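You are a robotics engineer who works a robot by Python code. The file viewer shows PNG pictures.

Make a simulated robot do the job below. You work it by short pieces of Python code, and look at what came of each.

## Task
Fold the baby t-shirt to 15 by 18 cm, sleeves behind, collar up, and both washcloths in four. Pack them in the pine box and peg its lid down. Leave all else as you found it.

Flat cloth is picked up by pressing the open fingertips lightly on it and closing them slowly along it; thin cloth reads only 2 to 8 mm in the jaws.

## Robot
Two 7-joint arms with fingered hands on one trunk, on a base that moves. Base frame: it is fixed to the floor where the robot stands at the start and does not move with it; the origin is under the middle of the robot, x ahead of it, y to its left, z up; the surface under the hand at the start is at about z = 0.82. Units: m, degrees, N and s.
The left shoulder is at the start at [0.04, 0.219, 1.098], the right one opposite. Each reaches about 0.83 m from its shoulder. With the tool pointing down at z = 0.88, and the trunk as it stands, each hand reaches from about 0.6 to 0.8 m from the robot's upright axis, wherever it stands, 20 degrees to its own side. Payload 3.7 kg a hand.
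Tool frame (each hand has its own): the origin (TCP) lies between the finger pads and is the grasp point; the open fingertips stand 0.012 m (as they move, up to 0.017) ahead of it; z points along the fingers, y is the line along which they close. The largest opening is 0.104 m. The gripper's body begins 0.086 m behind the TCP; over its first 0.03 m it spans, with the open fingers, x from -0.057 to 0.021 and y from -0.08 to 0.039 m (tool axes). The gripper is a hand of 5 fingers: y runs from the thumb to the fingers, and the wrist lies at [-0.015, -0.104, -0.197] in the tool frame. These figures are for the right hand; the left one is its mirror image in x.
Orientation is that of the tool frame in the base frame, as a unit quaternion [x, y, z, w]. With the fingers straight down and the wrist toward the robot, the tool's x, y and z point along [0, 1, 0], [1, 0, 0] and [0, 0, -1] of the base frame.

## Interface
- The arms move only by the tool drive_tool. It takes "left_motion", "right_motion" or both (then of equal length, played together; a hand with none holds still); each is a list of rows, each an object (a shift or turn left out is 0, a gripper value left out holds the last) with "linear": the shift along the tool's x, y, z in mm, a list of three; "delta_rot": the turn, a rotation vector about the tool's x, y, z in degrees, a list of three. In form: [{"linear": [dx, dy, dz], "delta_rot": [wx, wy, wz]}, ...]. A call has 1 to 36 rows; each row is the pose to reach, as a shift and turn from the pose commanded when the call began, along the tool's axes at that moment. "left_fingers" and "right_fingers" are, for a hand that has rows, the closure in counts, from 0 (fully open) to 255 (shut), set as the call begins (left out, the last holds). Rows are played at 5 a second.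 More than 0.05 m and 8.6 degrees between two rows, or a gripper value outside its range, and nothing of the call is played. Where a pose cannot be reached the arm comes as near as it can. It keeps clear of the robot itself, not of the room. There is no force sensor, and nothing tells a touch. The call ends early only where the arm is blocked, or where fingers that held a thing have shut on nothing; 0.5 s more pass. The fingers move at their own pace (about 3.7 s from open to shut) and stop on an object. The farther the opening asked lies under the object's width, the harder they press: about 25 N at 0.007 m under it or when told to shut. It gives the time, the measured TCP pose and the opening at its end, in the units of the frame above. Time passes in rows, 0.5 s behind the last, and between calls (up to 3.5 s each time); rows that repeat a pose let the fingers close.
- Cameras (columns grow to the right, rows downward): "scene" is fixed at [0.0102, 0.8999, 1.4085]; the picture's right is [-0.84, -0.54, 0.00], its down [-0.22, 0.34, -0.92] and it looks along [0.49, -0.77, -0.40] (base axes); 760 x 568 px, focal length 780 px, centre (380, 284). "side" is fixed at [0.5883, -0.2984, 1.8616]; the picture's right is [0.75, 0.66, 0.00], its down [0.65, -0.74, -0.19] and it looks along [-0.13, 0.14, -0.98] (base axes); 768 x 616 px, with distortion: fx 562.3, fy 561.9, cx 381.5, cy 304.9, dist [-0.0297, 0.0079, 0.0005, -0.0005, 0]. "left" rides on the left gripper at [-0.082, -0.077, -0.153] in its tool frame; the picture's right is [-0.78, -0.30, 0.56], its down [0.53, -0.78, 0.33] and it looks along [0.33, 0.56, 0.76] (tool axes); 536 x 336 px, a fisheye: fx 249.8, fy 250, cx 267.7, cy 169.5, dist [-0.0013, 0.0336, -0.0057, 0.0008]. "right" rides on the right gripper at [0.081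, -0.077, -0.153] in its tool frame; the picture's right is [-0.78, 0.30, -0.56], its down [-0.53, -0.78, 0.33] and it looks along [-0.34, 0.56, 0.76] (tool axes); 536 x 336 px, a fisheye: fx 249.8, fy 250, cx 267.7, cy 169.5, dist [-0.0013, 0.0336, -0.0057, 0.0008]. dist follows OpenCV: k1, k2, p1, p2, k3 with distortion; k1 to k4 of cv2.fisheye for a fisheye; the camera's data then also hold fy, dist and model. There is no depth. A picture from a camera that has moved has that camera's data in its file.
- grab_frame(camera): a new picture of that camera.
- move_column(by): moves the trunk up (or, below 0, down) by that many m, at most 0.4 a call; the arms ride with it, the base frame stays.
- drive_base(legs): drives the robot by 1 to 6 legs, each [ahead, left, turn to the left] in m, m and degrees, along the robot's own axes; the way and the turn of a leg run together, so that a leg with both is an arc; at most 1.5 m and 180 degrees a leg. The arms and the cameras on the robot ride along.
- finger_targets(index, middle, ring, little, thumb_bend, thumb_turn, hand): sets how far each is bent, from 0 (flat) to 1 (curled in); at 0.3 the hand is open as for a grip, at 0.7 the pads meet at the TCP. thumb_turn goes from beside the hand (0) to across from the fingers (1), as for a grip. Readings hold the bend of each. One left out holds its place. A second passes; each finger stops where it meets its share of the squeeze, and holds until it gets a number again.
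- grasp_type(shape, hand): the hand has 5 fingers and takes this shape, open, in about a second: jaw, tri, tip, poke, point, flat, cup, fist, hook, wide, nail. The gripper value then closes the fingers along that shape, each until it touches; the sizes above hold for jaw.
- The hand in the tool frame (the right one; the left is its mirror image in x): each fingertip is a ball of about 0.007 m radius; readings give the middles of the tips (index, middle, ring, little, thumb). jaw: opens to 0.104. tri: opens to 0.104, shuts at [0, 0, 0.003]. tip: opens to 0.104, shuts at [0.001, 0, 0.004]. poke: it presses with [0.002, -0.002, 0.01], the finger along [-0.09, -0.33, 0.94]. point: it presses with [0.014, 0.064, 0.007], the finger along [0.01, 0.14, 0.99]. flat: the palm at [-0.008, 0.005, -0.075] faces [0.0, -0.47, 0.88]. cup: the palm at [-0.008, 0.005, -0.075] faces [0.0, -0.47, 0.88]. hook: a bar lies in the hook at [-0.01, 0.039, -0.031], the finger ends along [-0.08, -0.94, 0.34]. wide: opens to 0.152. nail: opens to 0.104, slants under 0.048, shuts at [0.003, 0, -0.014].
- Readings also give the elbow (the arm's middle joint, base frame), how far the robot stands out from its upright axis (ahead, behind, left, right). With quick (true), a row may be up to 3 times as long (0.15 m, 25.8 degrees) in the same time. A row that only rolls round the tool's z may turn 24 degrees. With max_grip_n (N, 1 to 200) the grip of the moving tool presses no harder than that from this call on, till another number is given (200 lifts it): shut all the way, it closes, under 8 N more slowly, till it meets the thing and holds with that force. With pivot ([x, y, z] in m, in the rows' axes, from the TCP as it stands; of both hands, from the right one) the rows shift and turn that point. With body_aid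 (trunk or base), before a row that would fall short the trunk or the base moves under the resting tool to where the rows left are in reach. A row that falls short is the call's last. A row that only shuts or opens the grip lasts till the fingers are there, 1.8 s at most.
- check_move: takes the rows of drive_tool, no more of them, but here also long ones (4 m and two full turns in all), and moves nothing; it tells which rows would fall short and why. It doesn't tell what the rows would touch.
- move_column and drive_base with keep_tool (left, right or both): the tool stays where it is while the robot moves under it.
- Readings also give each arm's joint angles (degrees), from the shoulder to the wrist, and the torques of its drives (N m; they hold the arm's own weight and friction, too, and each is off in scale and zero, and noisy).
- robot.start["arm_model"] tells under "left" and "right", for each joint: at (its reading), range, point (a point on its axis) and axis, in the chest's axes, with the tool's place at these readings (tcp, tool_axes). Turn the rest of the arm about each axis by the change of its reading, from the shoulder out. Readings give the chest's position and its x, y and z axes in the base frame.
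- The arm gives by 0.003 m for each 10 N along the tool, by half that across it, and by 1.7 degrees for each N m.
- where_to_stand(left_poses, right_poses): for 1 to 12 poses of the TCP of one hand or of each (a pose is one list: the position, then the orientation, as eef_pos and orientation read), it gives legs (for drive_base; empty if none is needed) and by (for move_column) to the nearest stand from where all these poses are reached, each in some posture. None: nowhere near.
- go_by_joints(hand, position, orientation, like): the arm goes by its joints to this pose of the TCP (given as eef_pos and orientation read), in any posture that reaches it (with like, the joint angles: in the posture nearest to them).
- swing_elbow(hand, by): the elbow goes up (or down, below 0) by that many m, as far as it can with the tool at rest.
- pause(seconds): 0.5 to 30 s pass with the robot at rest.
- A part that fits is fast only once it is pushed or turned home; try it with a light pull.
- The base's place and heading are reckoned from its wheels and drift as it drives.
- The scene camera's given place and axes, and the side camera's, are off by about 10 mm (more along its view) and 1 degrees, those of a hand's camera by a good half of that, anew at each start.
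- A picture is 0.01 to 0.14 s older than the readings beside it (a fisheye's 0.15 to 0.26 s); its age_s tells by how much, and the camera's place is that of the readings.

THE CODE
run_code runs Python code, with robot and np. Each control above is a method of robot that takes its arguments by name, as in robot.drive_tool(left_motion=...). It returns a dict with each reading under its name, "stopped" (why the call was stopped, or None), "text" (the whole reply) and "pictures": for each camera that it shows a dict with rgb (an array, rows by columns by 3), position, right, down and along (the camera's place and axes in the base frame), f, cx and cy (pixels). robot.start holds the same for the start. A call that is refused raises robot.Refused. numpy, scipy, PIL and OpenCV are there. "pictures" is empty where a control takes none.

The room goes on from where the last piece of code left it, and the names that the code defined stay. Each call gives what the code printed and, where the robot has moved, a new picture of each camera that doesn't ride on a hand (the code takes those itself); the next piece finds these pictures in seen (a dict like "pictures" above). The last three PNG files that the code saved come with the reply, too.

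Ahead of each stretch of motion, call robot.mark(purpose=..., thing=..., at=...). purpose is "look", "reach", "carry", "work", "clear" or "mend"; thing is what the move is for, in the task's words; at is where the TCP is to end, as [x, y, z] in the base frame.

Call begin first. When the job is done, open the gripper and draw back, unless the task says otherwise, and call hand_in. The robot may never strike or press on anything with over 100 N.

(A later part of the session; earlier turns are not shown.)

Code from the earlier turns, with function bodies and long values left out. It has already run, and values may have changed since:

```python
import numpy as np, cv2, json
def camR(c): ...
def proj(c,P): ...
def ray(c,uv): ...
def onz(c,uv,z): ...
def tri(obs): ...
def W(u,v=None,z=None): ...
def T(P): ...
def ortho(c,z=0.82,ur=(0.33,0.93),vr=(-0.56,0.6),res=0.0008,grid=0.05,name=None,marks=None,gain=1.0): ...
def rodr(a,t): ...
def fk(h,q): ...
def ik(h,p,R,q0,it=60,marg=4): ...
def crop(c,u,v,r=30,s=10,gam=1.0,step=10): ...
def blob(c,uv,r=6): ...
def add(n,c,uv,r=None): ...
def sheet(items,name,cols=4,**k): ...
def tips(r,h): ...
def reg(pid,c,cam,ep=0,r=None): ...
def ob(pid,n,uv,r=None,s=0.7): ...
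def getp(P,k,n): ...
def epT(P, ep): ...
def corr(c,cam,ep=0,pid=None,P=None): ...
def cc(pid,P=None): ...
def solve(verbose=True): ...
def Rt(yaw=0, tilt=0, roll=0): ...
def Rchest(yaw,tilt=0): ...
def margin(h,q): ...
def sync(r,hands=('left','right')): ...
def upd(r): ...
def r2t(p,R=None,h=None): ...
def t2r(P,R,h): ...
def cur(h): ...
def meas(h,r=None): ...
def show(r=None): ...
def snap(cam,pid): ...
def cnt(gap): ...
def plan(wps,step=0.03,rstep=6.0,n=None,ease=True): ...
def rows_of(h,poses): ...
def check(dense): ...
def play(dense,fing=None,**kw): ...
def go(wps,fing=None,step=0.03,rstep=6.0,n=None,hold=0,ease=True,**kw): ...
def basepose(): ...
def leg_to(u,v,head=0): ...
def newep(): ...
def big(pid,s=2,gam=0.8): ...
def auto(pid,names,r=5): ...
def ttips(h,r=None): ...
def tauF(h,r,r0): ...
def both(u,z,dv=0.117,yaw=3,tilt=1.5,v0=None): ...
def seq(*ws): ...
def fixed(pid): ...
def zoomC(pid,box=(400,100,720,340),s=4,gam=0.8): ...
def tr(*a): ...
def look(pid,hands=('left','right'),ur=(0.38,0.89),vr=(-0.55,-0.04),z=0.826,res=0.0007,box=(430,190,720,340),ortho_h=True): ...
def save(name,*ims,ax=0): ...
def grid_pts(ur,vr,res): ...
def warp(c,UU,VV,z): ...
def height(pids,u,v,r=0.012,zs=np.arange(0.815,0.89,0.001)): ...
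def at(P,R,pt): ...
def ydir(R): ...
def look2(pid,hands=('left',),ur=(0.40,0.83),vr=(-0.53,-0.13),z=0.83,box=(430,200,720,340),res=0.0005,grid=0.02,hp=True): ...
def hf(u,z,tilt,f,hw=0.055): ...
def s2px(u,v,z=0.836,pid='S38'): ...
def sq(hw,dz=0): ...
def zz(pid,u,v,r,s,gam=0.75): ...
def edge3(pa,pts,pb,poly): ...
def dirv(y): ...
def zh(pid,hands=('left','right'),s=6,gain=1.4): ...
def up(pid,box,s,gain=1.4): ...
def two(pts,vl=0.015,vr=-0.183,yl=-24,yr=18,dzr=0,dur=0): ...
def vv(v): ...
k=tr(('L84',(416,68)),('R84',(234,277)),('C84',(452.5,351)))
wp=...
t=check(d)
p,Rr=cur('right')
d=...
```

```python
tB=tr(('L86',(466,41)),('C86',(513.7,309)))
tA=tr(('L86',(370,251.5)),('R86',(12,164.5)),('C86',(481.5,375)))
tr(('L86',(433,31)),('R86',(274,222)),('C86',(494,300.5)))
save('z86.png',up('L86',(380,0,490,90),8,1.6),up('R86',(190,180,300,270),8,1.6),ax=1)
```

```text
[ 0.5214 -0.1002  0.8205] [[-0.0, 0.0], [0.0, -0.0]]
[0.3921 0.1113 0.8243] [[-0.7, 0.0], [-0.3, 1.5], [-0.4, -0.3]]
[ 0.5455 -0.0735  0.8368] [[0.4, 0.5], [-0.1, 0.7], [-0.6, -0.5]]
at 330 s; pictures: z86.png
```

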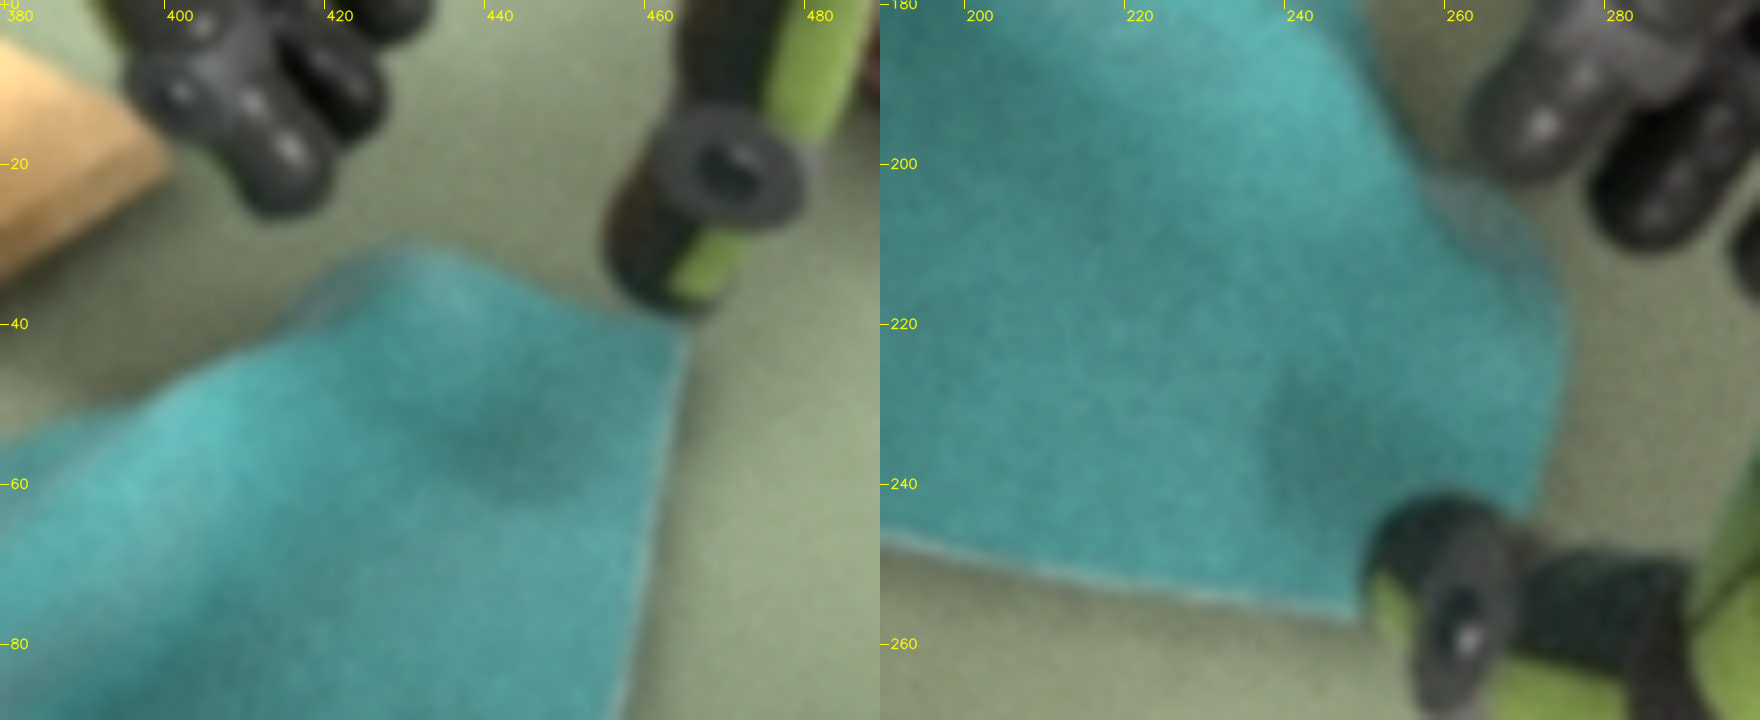

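```python
thr=(0,-0.0235,0.003); thl=(0,-0.023,0.0035)
tl=np.array([0.408,0.109,0.829]); trr=np.array([0.519,-0.080,0.8285]); yl=20; yr=44
Ld=[at(tl+[0.003,0.032,0.045],Rt(6,5,-1),thl),at(tl+[0.002,0.018,0.034],Rt(12,5,-2),thl),at(tl+[0.001,0.006,0.021],Rt(17,5,-3),thl),at(tl+[0,0.001,0.009],Rt(yl,5,-3),thl),at(tl+[0,0,0.001],Rt(yl,4,-3),thl),at(tl,Rt(yl,2,-3),thl),at(tl,Rt(yl,1,-3),thl)]
Rd=[at(trr+[-0.02,0.01,0.04],Rt(27,8,1),thr),at(trr+[-0.01,0.005,0.03],Rt(34,11,2),thr),at(trr+[-0.003,0.001,0.018],Rt(40,13,3),thr),at(trr+[0,0,0.007],Rt(yr,13,3),thr),at(trr,Rt(yr,11,3),thr),at(trr,Rt(yr,6,3),thr),at(trr,Rt(yr,1.5,3),thr)]
d={'left':Ld,'right':Rd}; t=check(d); print(t[:300])
robot.mark(purpose='reach',thing='teal washcloth',at=W(*Ld[-1][0]).tolist())
if t.startswith('every'):
    r=play(d); show(); print(ttips('left')[[0,1,4]],ttips('right')[[0,1,4]])
    fixed('87'); snap('left','L87'); snap('right','R87'); zh('87',gain=1.7)
```

```text
every row is in reach
left fingertips at the last pose, as now bent (base frame): [[0.462, -0.034, 0.831], [0.462, -0.017, 0.83], [0.462, -0.001, 0.834], [0.464, 0.014, 0.845], [0.417, -0.029, 0.831]]
right fingertips at the last pose, as now bent (base frame): [[0.502, -0.218, 0.827], [0.509, -0.23
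t 332.0 stopped None chest [0.0347, -0.0001, 1.199] base [0.0307, -0.0009, -19.1]
left at [0.43   0.1154 0.8354] cmd [0.4295 0.117  0.8329] gap 0.0292 q [48.0, 34.0, -82.0, 124.0, 14.0, -101.0, 101.0] tau [7.68, 0.87, 4.49, 2.43, -0.34, -0.13, 0.09]
right at [ 0.5373 -0.065   0.8347] cmd [ 0.536  -0.0638  0.8321] gap 0.032 q [65.0, 39.0, -88.0, 96.0, 58.0, -41.0, 21.0] tau [11.67, 0.84, 3.88, 0.87, 0.01, 0.03, -0.09]
[[0.4527 0.117  0.832 ]
 [0.4469 0.1335 0.8316]
 [0.4091 0.1074 0.8311]] [[ 0.5496 -0.0442  0.8316]
 [ 0.5619 -0.0567  0.8313]
 [ 0.5203 -0.0818  0.8308]]
at 332 s; pictures: scene, side, z87.png
```

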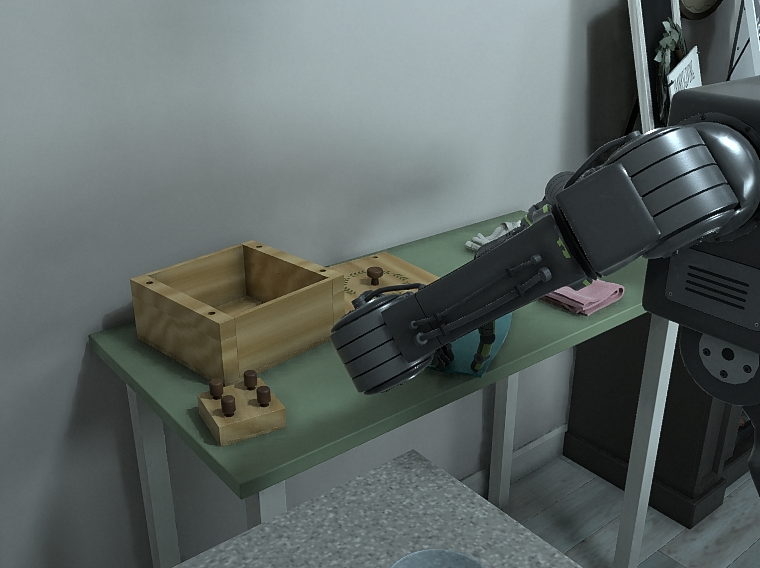

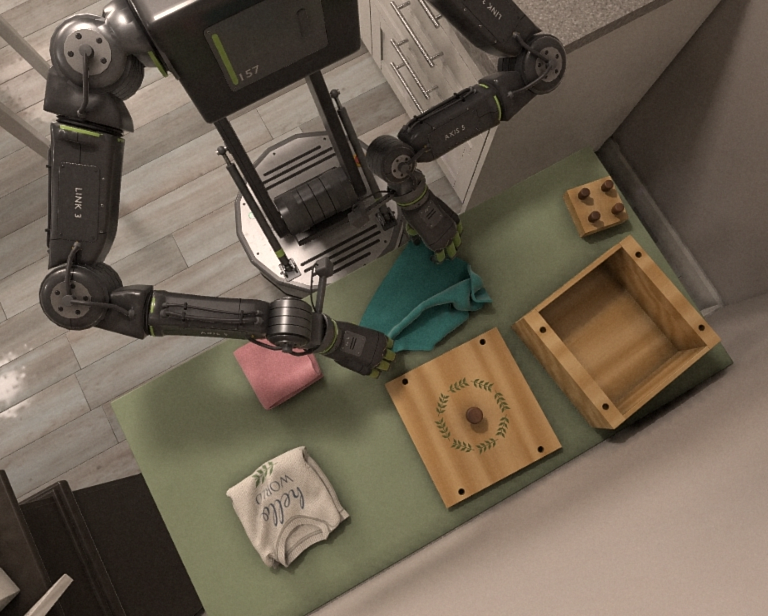

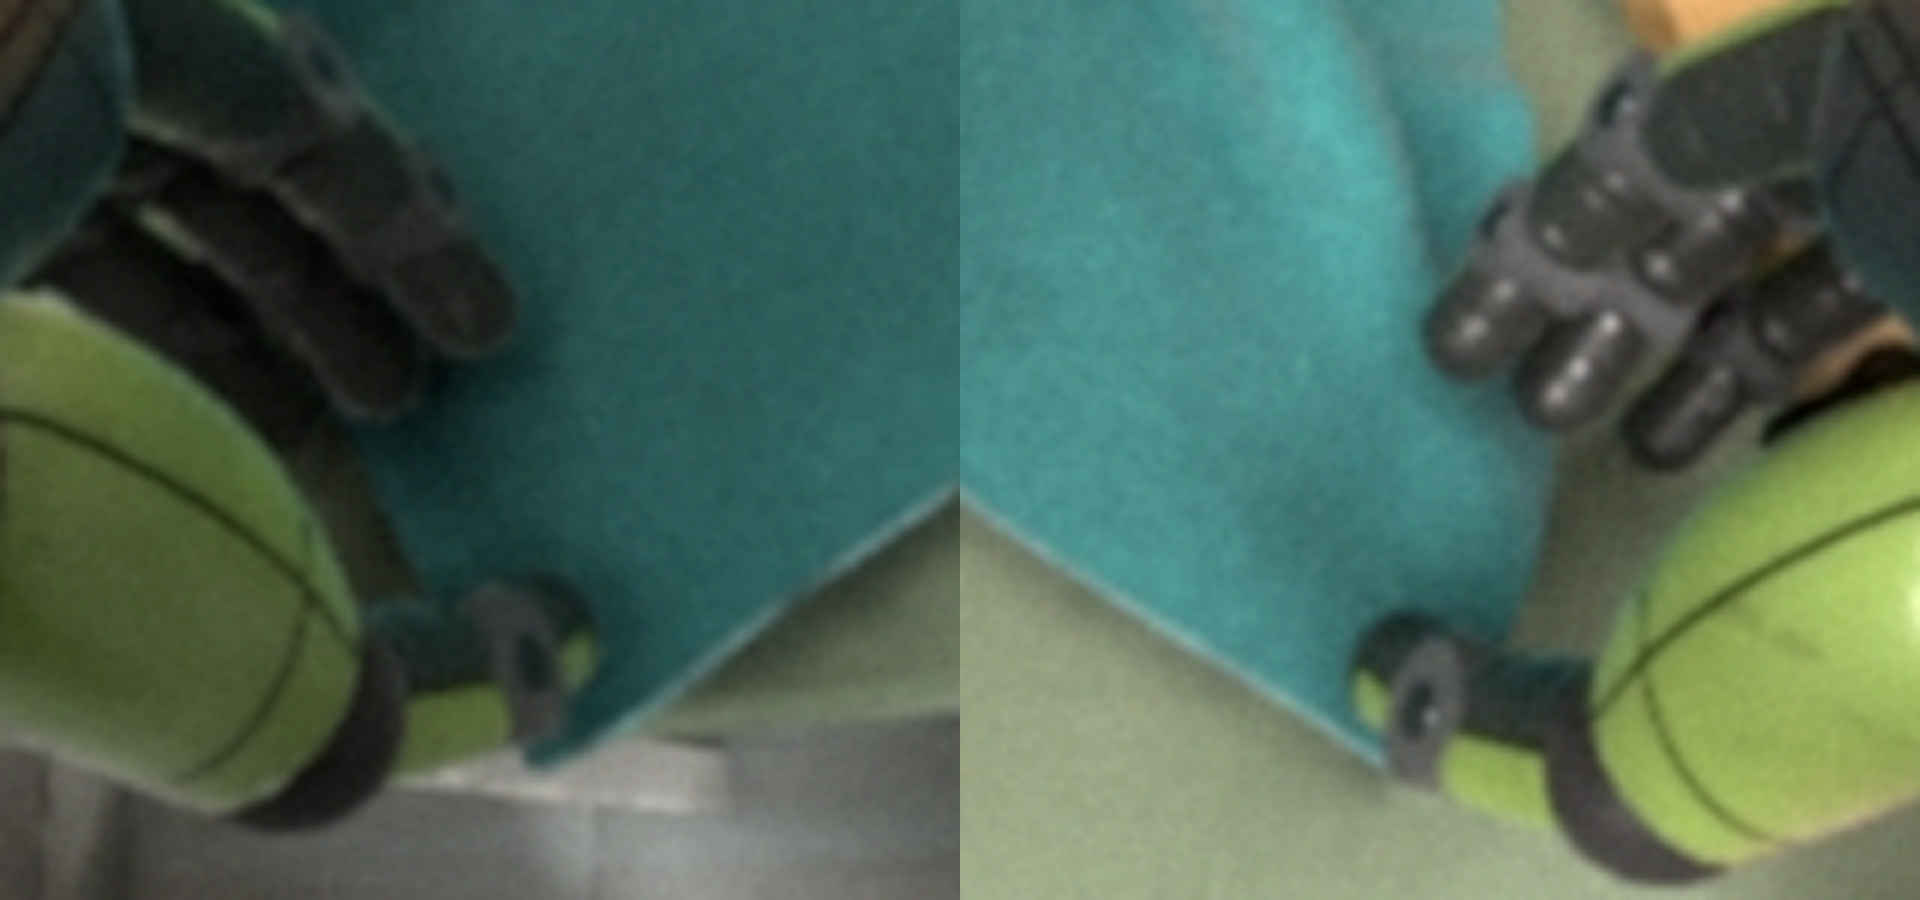

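```python
robot.mark(purpose='work',thing='teal washcloth',at=W(0.47,0.15,1.08).tolist())
pl,Rl=cur('left'); pr,Rr=cur('right'); ql=pl+np.r_[dirv(yl)*0.007,-0.0003]; qr=pr+np.r_[dirv(yr)*0.004,-0.0003]
d={'left':[(pl+(ql-pl)*k/4,Rl) for k in range(1,5)]+[(ql,Rl)]*3,'right':[(pr+(qr-pr)*k/4,Rr) for k in range(1,5)]+[(qr,Rr)]*3}
r=play(d,fing={'left':255,'right':255}); print(r['left_fingertips'],r['right_fingertips'])
r=go({'left':[(ql+[0.006,0.002,0.045],Rt(13,5,-3))],'right':[(qr+[-0.003,0.0,0.045],Rt(39,5,3))]},n=4); show()
fixed('88'); snap('left','L88'); snap('right','R88')
save('h88.png',np.clip(big('L88')*1.4,0,255).astype(np.uint8),np.clip(big('R88')*1.4,0,255).astype(np.uint8))
```

```text
[[-0.0019, 0.0059, 0.0053], [0.0111, 0.0023, 0.0039], [0.0267, -0.0003, 0.0001], [0.0425, 0.0019, -0.0122], [0.0014, -0.01, 0.0042]] [[0.006, 0.0039, 0.0055], [-0.0114, 0.0036, 0.0041], [-0.0283, 0.0005, 0.0007], [-0.0433, 0.0023, -0.0117], [-0.0002, -0.0098, 0.0043]]
t 335.5 stopped None chest [0.0358, -0.0004, 1.1988] base [0.0308, -0.0008, -19.1]
left at [0.4419 0.12   0.8781] cmd [0.4421 0.1214 0.8776] gap 0.0 q [53.0, 37.0, -82.0, 130.0, 16.0, -100.0, 95.0] tau [9.44, -0.4, 6.01, 2.94, -0.89, -0.09, 0.16]
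right at [ 0.5363 -0.062   0.8766] cmd [ 0.5358 -0.0611  0.8768] gap 0.0 q [66.0, 42.0, -84.0, 104.0, 51.0, -45.0, 33.0] tau [13.68, 0.8, 5.51, 1.46, -0.1, 0.51, -0.01]
at 336 s; pictures: scene, side, h88.png
```

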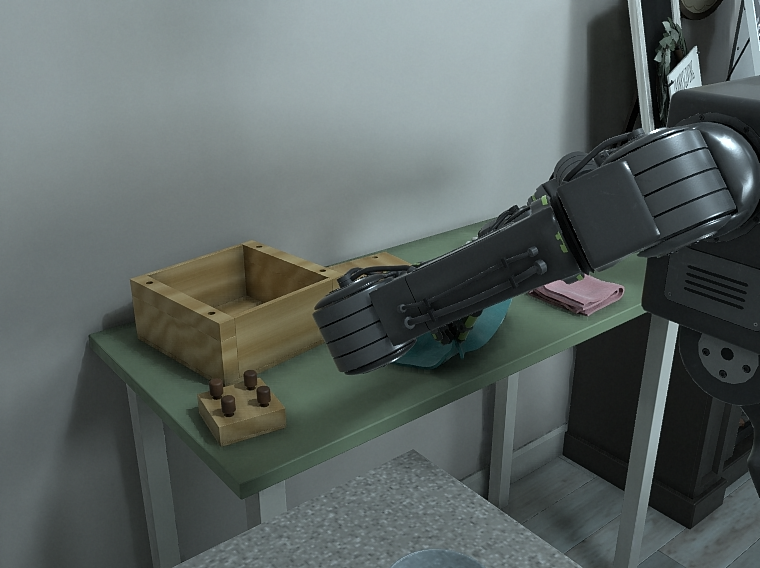

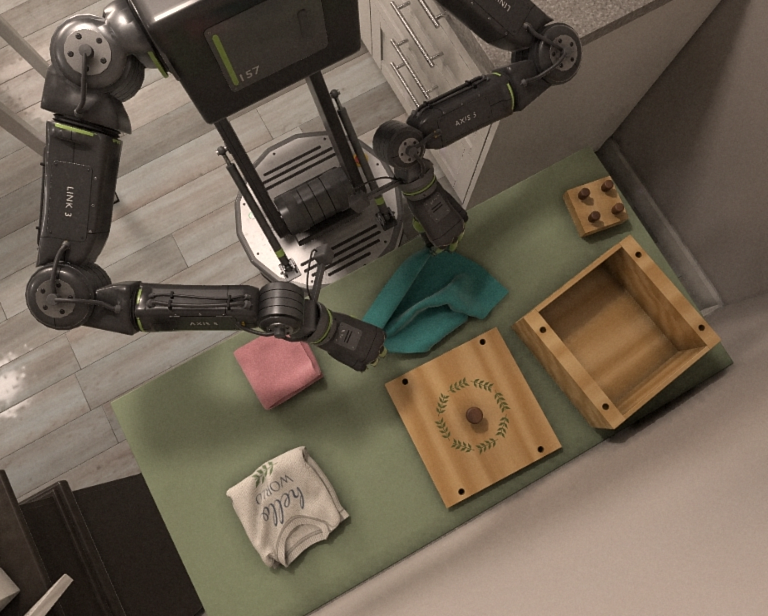

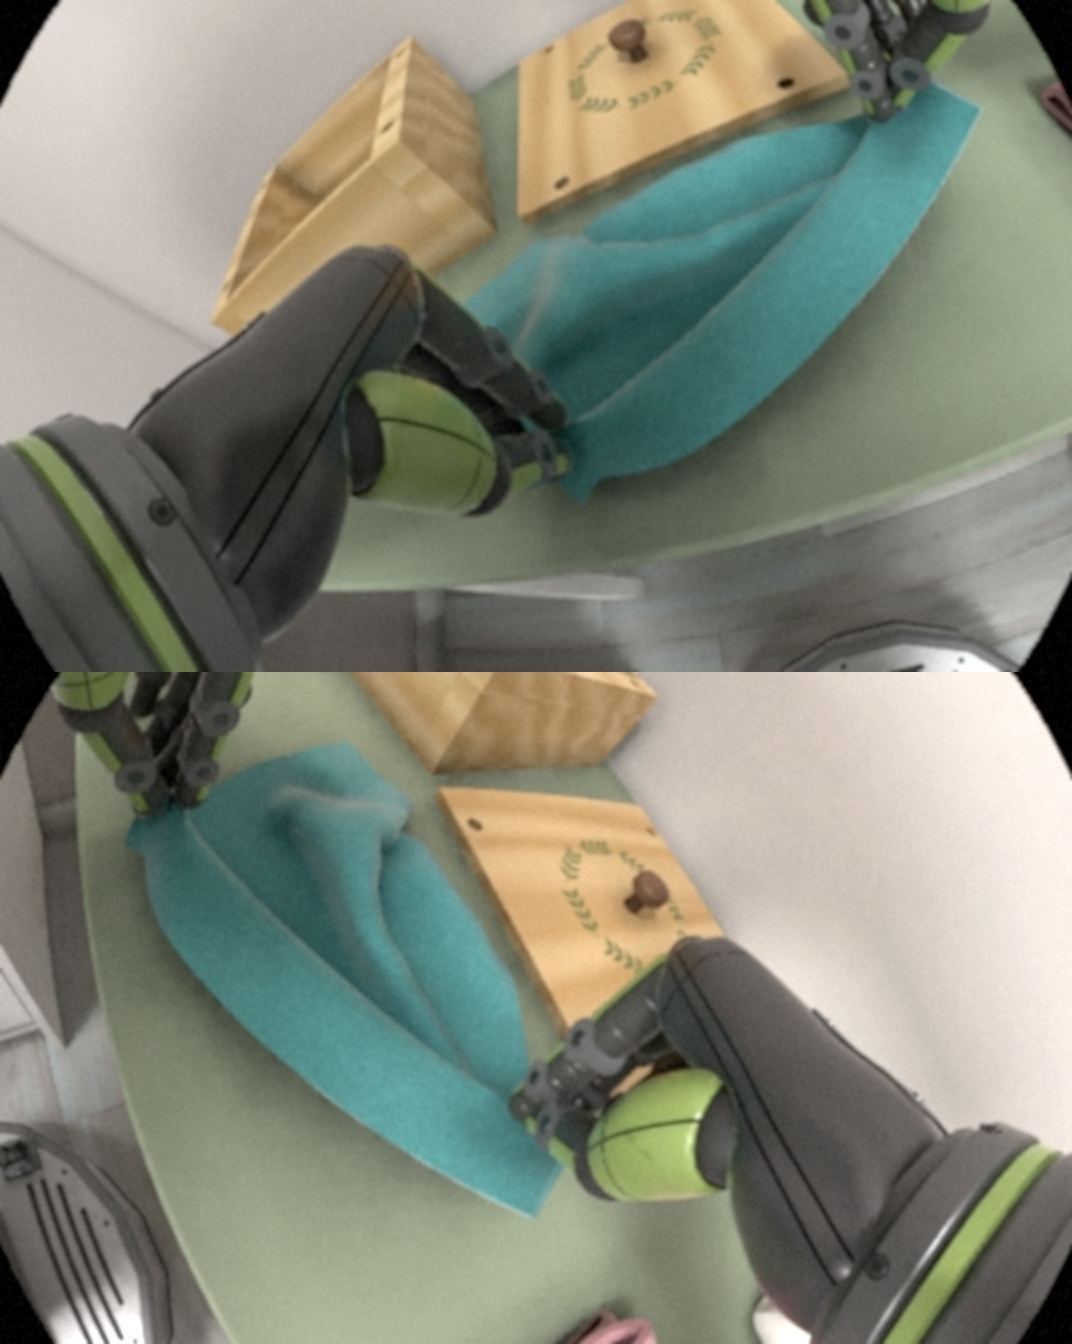

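```python
wp={'left':[((0.46,0.135,0.98),Rt(-6,10,-1)),((0.472,0.145,1.085),Rt(-20,14))],'right':[((0.505,-0.064,0.98),Rt(28,10,1)),((0.472,-0.061,1.085),Rt(20,14))]}
d=plan(wp,0.028,7); print(len(d['left']),[round(float(np.linalg.norm(a[0]-b[0])),3) for a,b in zip(d['left'],d['right'])]); t=check(d); print(t[:100])
if t.startswith('every'):
    r=play(d); show()
    fixed('89'); snap('left','L89'); snap('right','R89')
    save('z89.png',up('L89',(250,30,490,336),3,1.6),up('R89',(50,30,300,336),3,1.6),ax=1)
    save('y89.png',up('S89',(330,200,500,330),5,1.6),up('C89',(400,240,570,370),5,1.6),ax=1)
```

```text
11 [0.205, 0.204, 0.204, 0.204, 0.204, 0.204, 0.205, 0.205, 0.205, 0.206, 0.206]
every row is in reach
left fingertips at the last pose, as now bent (base frame): [[0.491, -0.026, 1
t 338.4 stopped None chest [0.0356, 0.0002, 1.1971] base [0.0308, -0.0009, -19.1]
left at [0.4715 0.1439 1.0859] cmd [0.472 0.145 1.085] gap 0.0 q [78.0, 55.0, -63.0, 136.0, 54.0, -80.0, 58.0] tau [9.6, 0.32, 6.84, -0.32, -0.98, 0.41, 0.16]
right at [ 0.4722 -0.0616  1.0845] cmd [ 0.472 -0.061  1.085] gap 0.0 q [82.0, 43.0, -69.0, 134.0, 49.0, -85.0, 66.0] tau [12.8, 0.4, 4.54, -1.23, -0.58, 0.33, -0.11]
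at 339 s; pictures: scene, side, z89.png, y89.png
```

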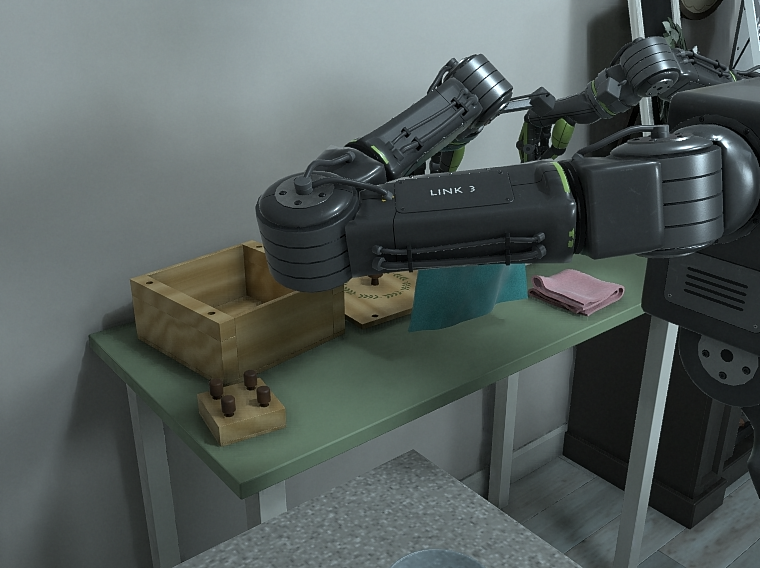

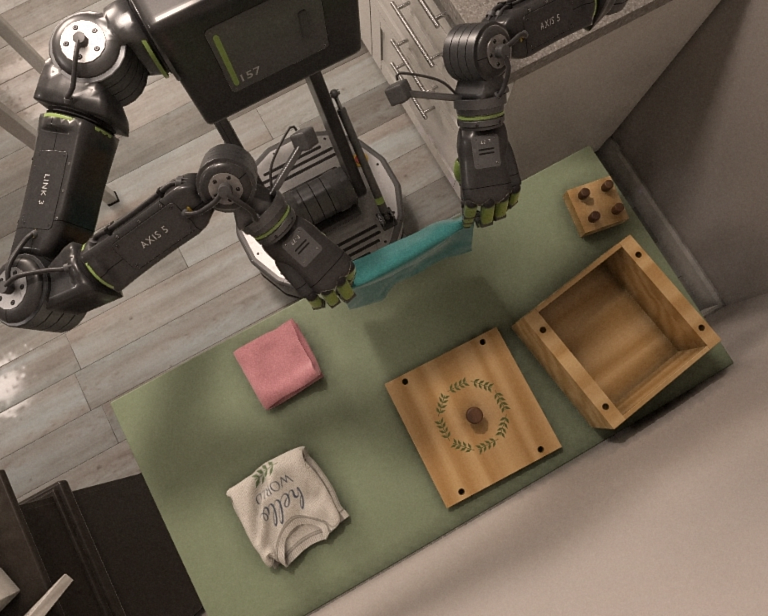

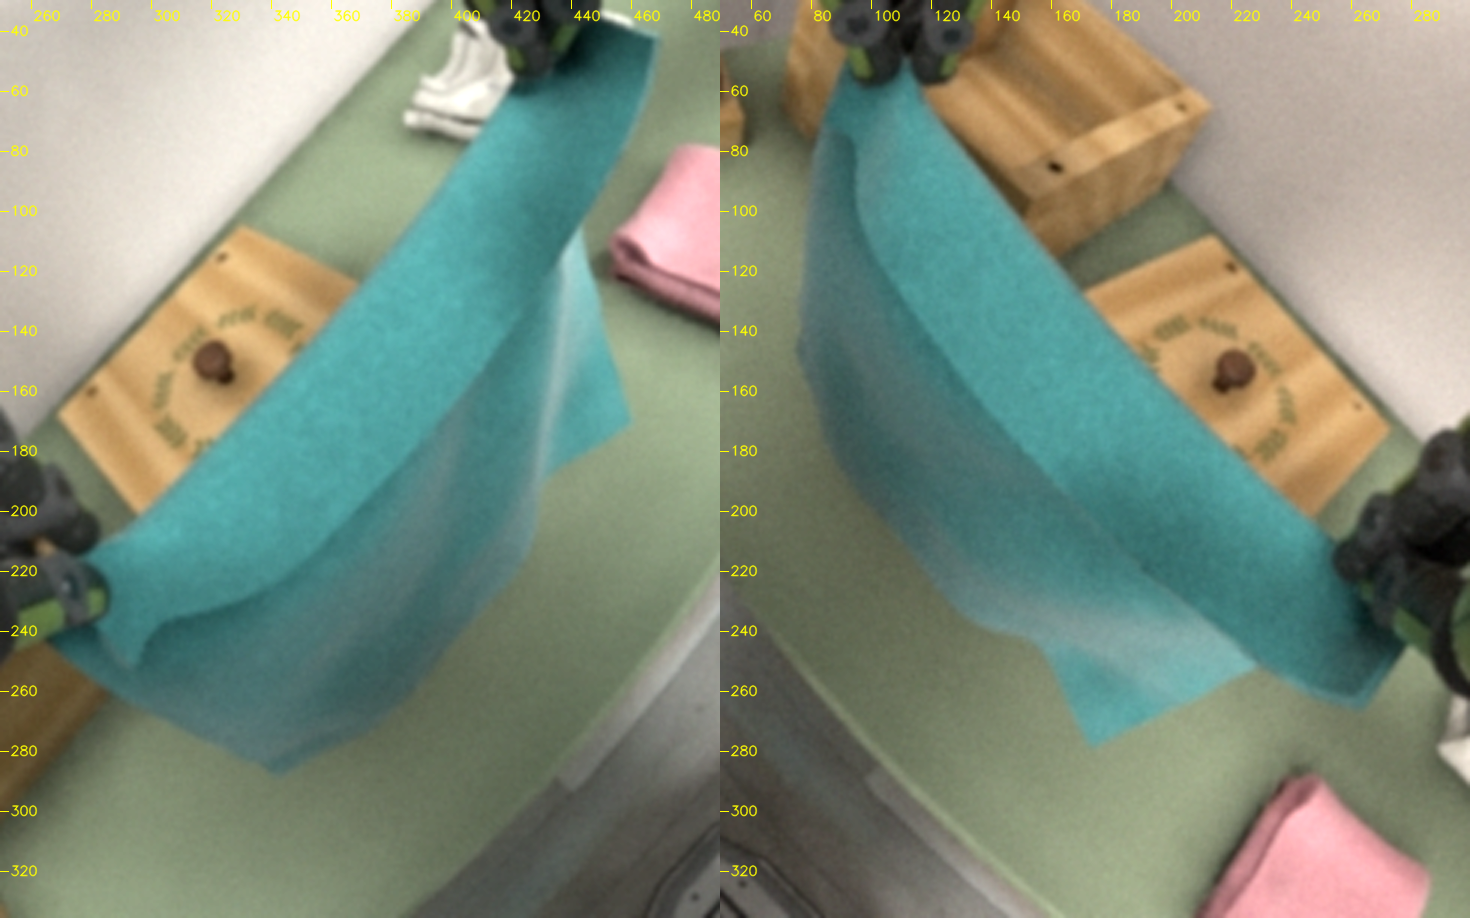

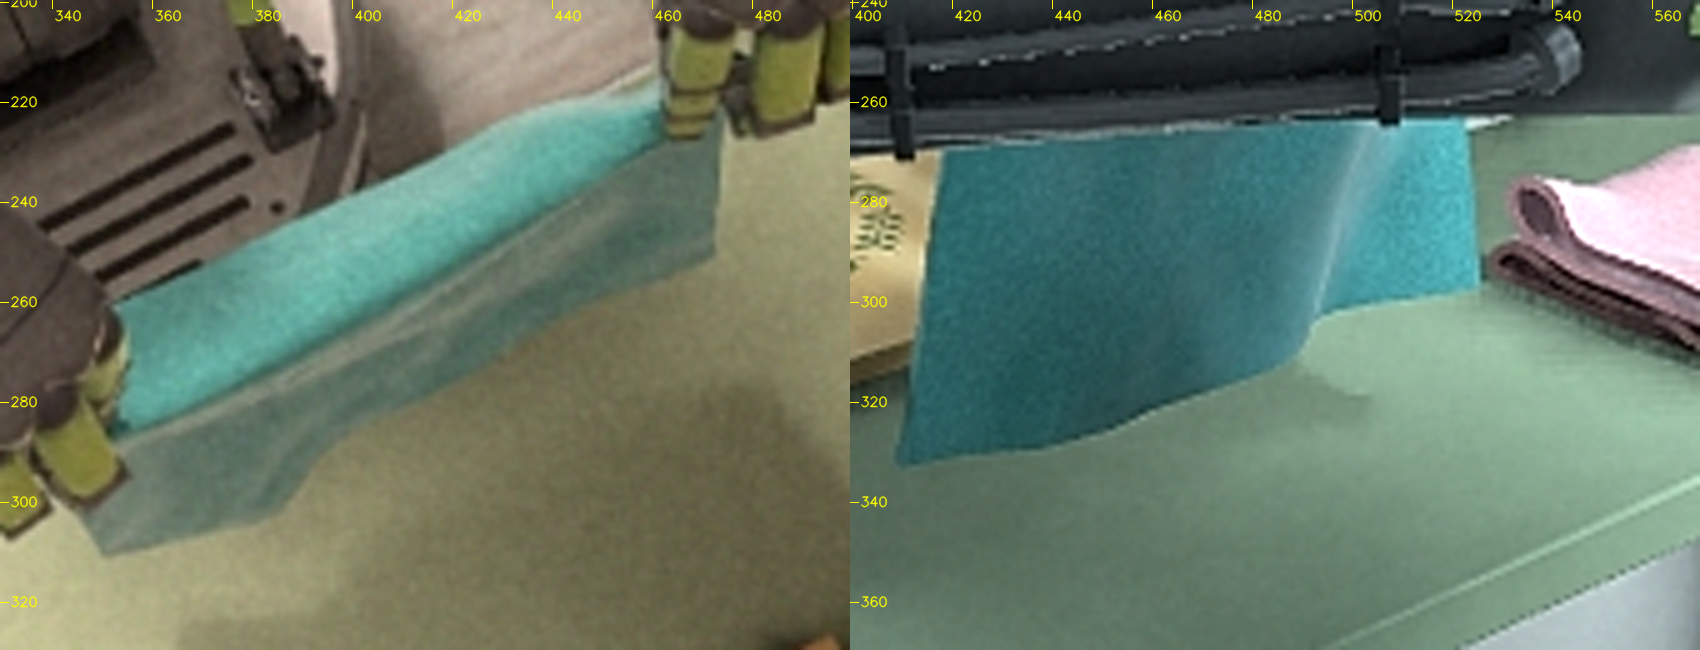

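```python
show()
import inspect
fixed('90')
save('a.png',big('S90'))
save('b.png',big('C90'))
```

```text
t 338.4 stopped None chest [0.0356, 0.0002, 1.1971] base [0.0308, -0.0009, -19.1]
left at [0.4715 0.1439 1.0859] cmd [0.472 0.145 1.085] gap 0.0 q [78.0, 55.0, -63.0, 136.0, 54.0, -80.0, 58.0] tau [9.6, 0.32, 6.84, -0.32, -0.98, 0.41, 0.16]
right at [ 0.4722 -0.0616  1.0845] cmd [ 0.472 -0.061  1.085] gap 0.0 q [82.0, 43.0, -69.0, 134.0, 49.0, -85.0, 66.0] tau [12.8, 0.4, 4.54, -1.23, -0.58, 0.33, -0.11]
at 342 s; pictures: a.png, b.png
```

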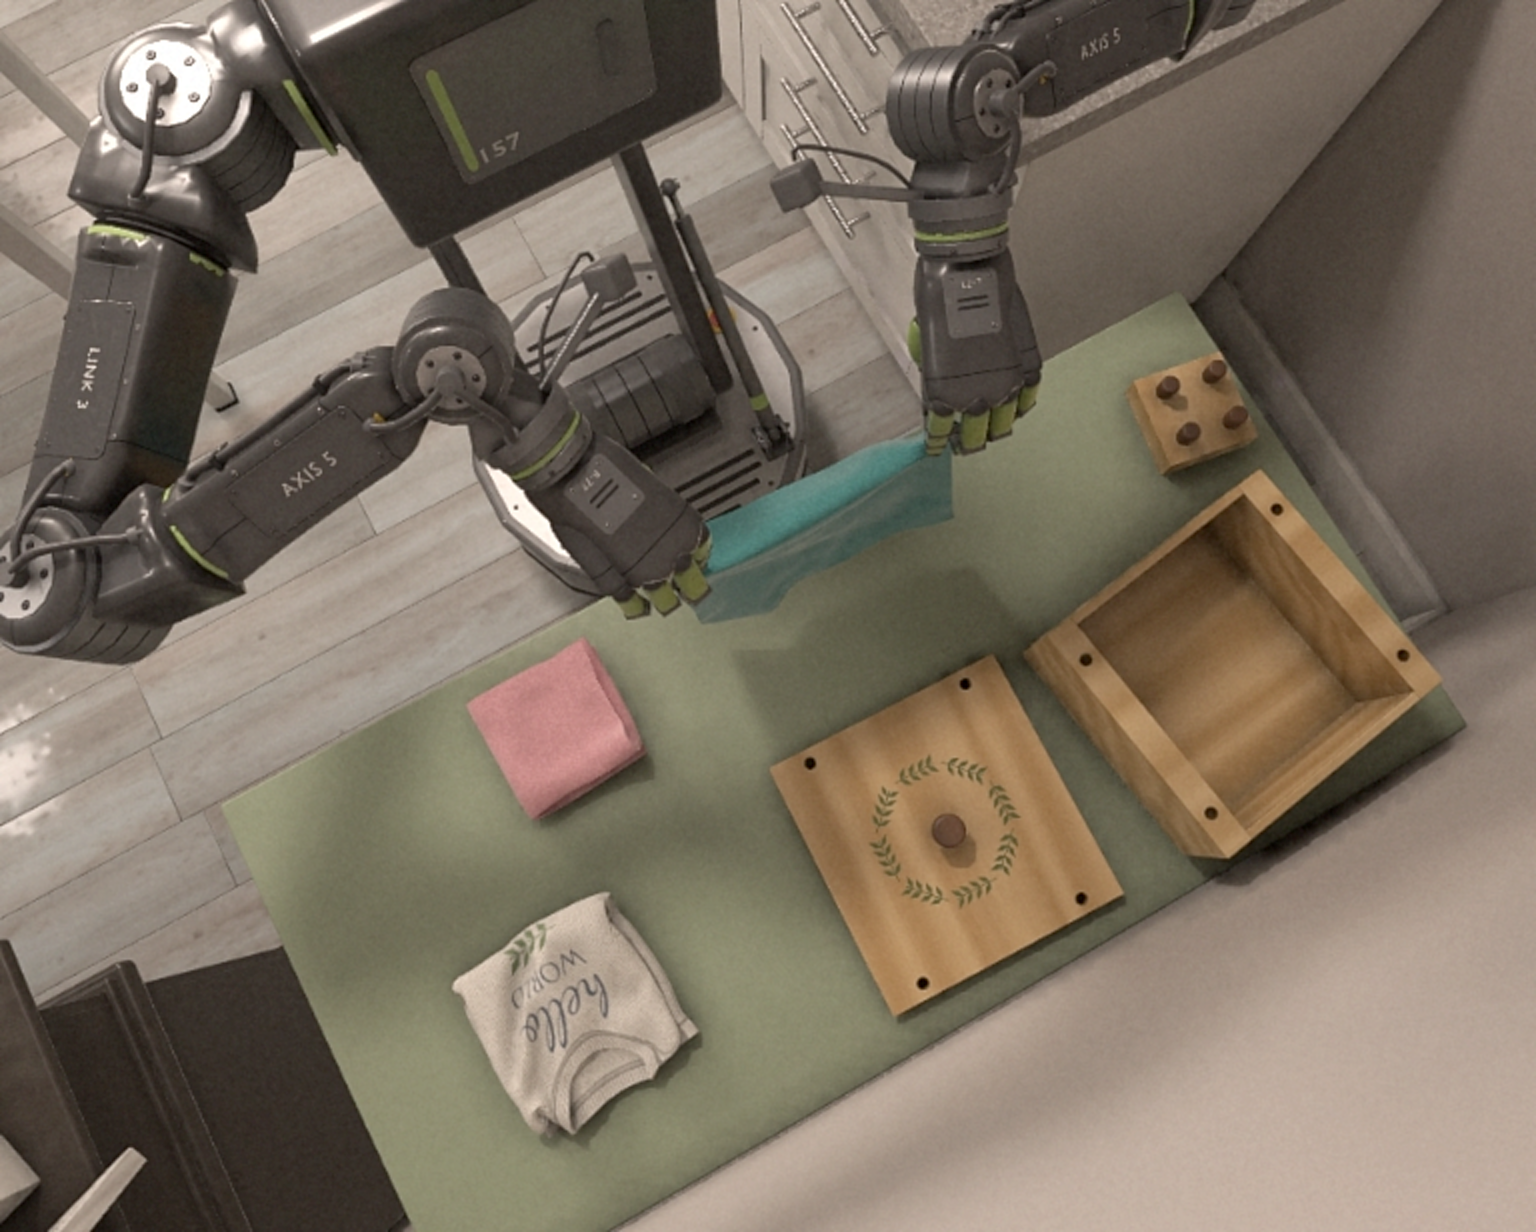

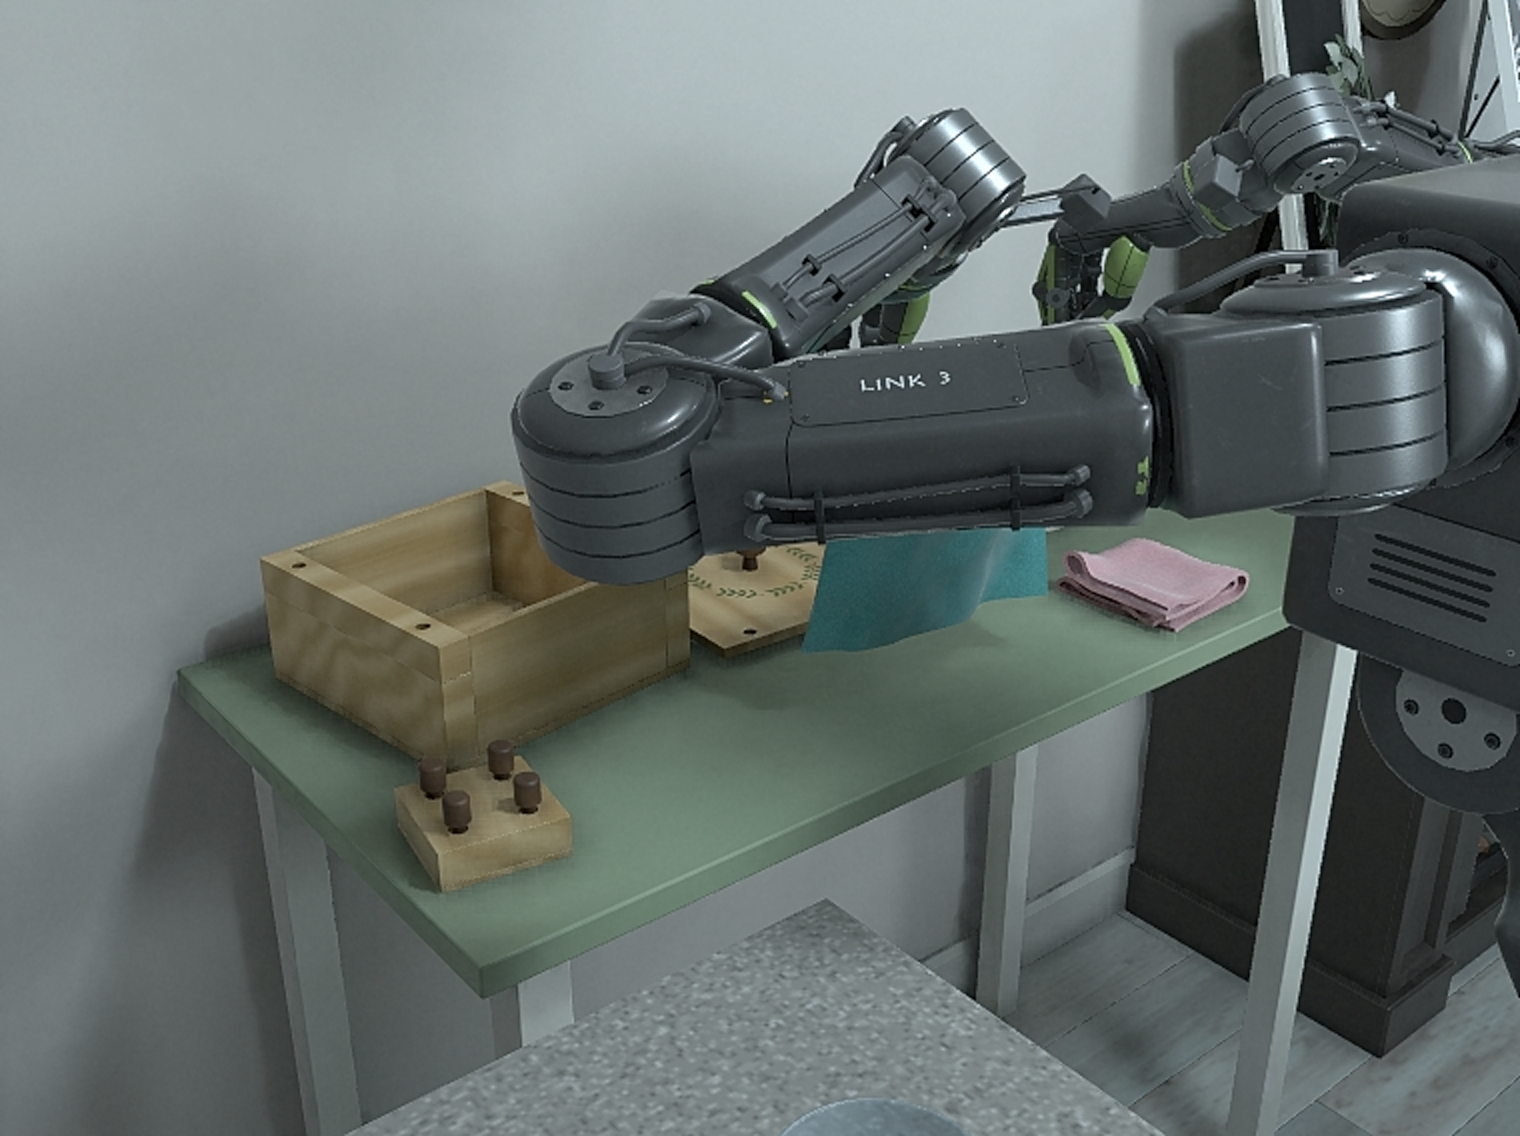

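```python
tr(('S90',(476,258.5)),('C90',(401.5,324.5)))
tr(('S90',(350,310.5)),('C90',(523.5,297.5)))
tr(('S89',(472,250.5)),('C89',(409,332.5)),('L89',(342,287)))
tr(('S89',(350,310.5)),('C89',(525.5,297.5)),('L89',(460,171)),('R89',(174,278)))
for h in ('left','right'): snap(h,h[0].upper()+'90')
save('a.png',big('L90'),big('R90'),ax=0)
w=two([(0.447,1.062,11),(0.456,1.040,10),(0.505,1.005,8),(0.57,0.955,6),(0.622,0.915,5)],vl=0.145,vr=-0.061,yl=-20,yr=20)
print(type(w), {k:len(v) for k,v in w.items()})
d=plan(w,0.016,5)
print(type(d), {k:len(v) for k,v in d.items()})
print(check(d))
```

```text
[0.4985 0.1757 0.885 ] [[-0.3, -0.1], [-0.3, -0.1]]
[ 0.4714 -0.065   0.8703] [[0.3, 0.1], [0.4, -0.0]]
[0.4788 0.1775 0.8783] [[-1.5, -0.8], [-0.2, 1.0], [-2.0, -1.2]]
[ 0.4664 -0.0628  0.8686] [[0.1, -2.7], [-0.3, 2.2], [-2.1, -2.7], [1.7, 1.0]]
<class 'dict'> {'left': 5, 'right': 5}
<class 'dict'> {'left': 20, 'right': 20}
every row is in reach
left fingertips at the last pose, as now bent (base frame): [[0.633, -0.074, 0.913], [0.639, -0.057, 0.912], [0.647, -0.043, 0.917], [0.658, -0.032, 0.929], [0.623, -0.061, 0.912]]
right fingertips at the last pose, as now bent (base frame): [[0.568, -0.252, 0.909], [0.57, -0.27, 0.909], [0.565, -0.287, 0.912], [0.568, -0.302, 0.925], [0.567, -0.259, 0.913]]
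at 342 s; pictures: scene, side, a.png
```

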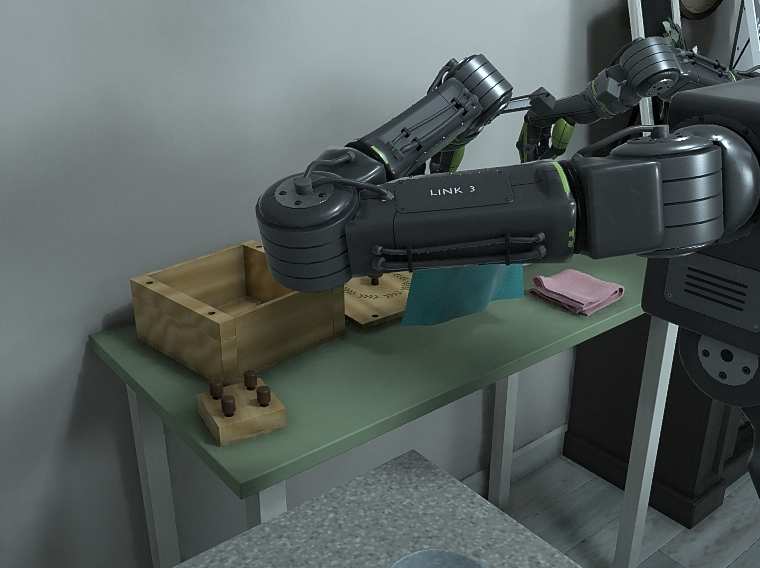

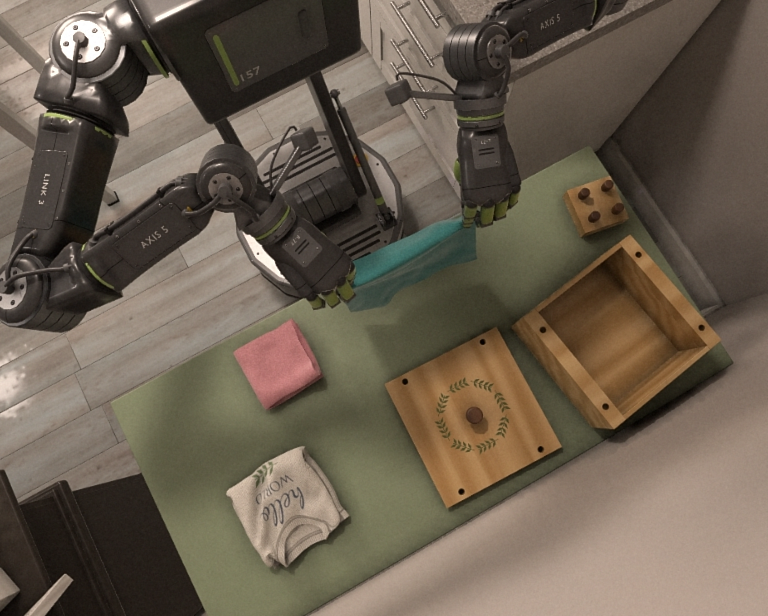

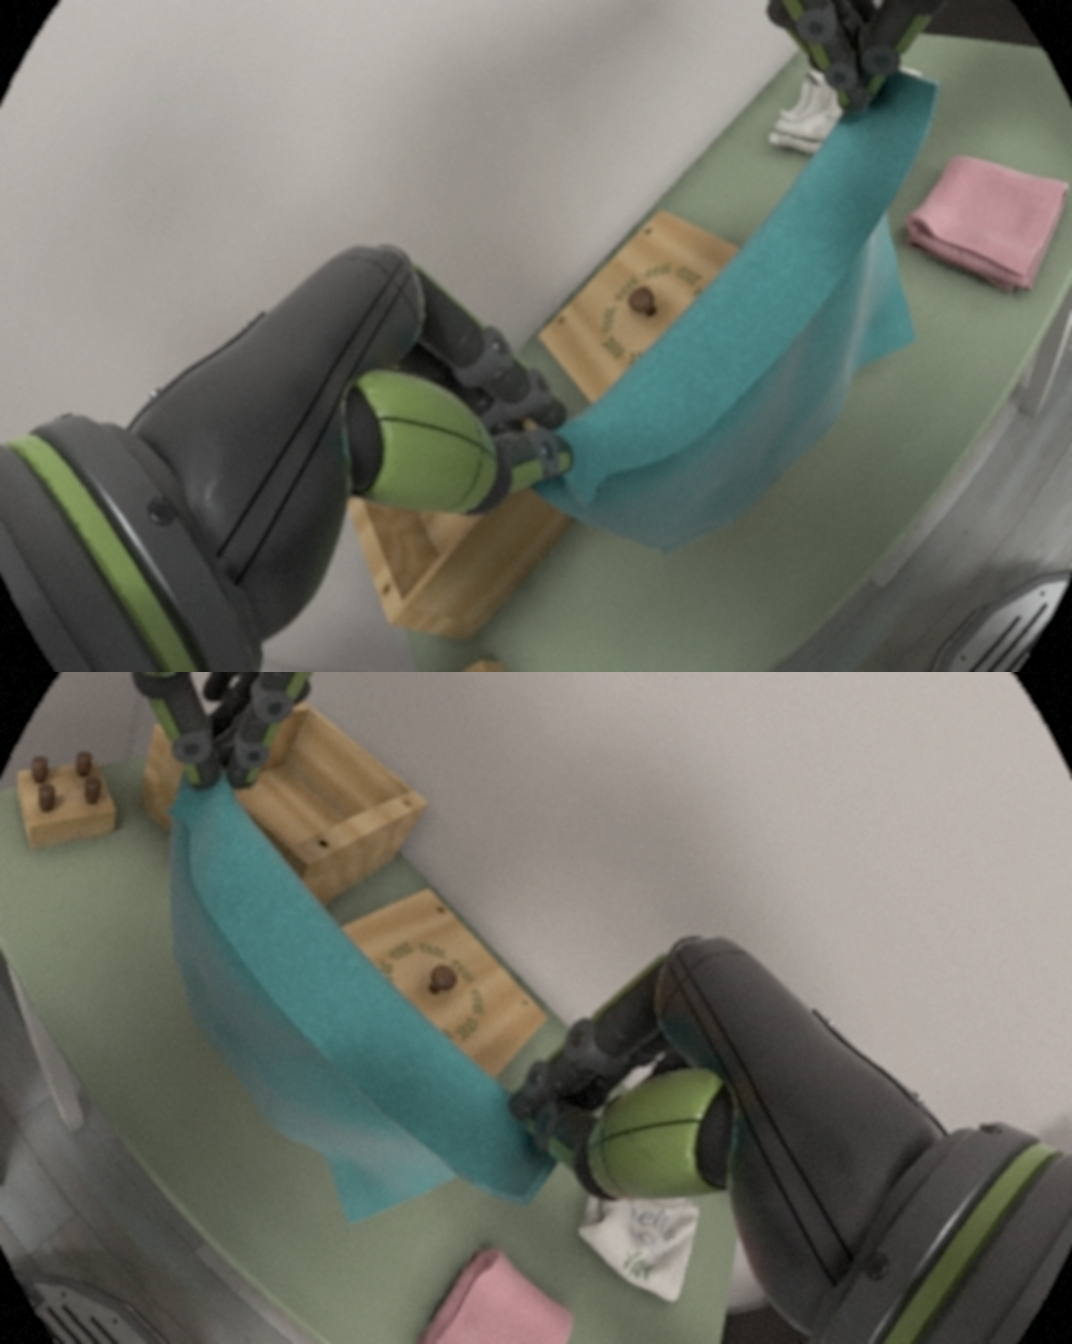

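```python
w=two([(0.445,1.052,11),(0.450,1.028,10),(0.500,0.995,8),(0.565,0.948,6),(0.612,0.913,5)],vl=0.110,vr=-0.096,yl=-20,yr=20,dzr=0.008)
print([(np.round(p,3).tolist()) for p,_ in w['left']]); print([(np.round(p,3).tolist()) for p,_ in w['right']])
d=plan(w,0.016,5)
c=check(d); print(c[:80])
if c.startswith('every'):
    robot.mark(purpose='work',thing='teal washcloth',at=W(0.612,0.110,0.913).tolist())
    r=play(d); show()
    look2('91',('left','right'),ur=(0.38,0.70),vr=(-0.2,0.22),z=0.822,box=(360,240,600,380))
```

```text
[[0.445, 0.11, 1.052], [0.45, 0.11, 1.028], [0.5, 0.11, 0.995], [0.565, 0.11, 0.948], [0.612, 0.11, 0.913]]
[[0.445, -0.096, 1.06], [0.45, -0.096, 1.036], [0.5, -0.096, 1.003], [0.565, -0.096, 0.956], [0.612, -0.096, 0.921]]
every row is in reach
left fingertips at the last pose, as now bent (base frame)
t 346.2 stopped None chest [0.0369, -0.0007, 1.197] base [0.0308, -0.0009, -19.1]
left at [0.6122 0.1081 0.9135] cmd [0.612 0.11  0.913] gap 0.0 q [68.0, 36.0, -77.0, 96.0, 44.0, -59.0, 45.0] tau [13.6, 0.46, 7.87, 1.96, -0.71, 0.43, 0.19]
right at [ 0.6121 -0.0975  0.9203] cmd [ 0.612 -0.096  0.921] gap 0.0 q [70.0, 38.0, -79.0, 96.0, 46.0, -58.0, 45.0] tau [15.83, 1.4, 5.58, 0.96, -0.37, 0.34, -0.03]
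at 346 s; pictures: scene, side, c91.png, h91.png
```

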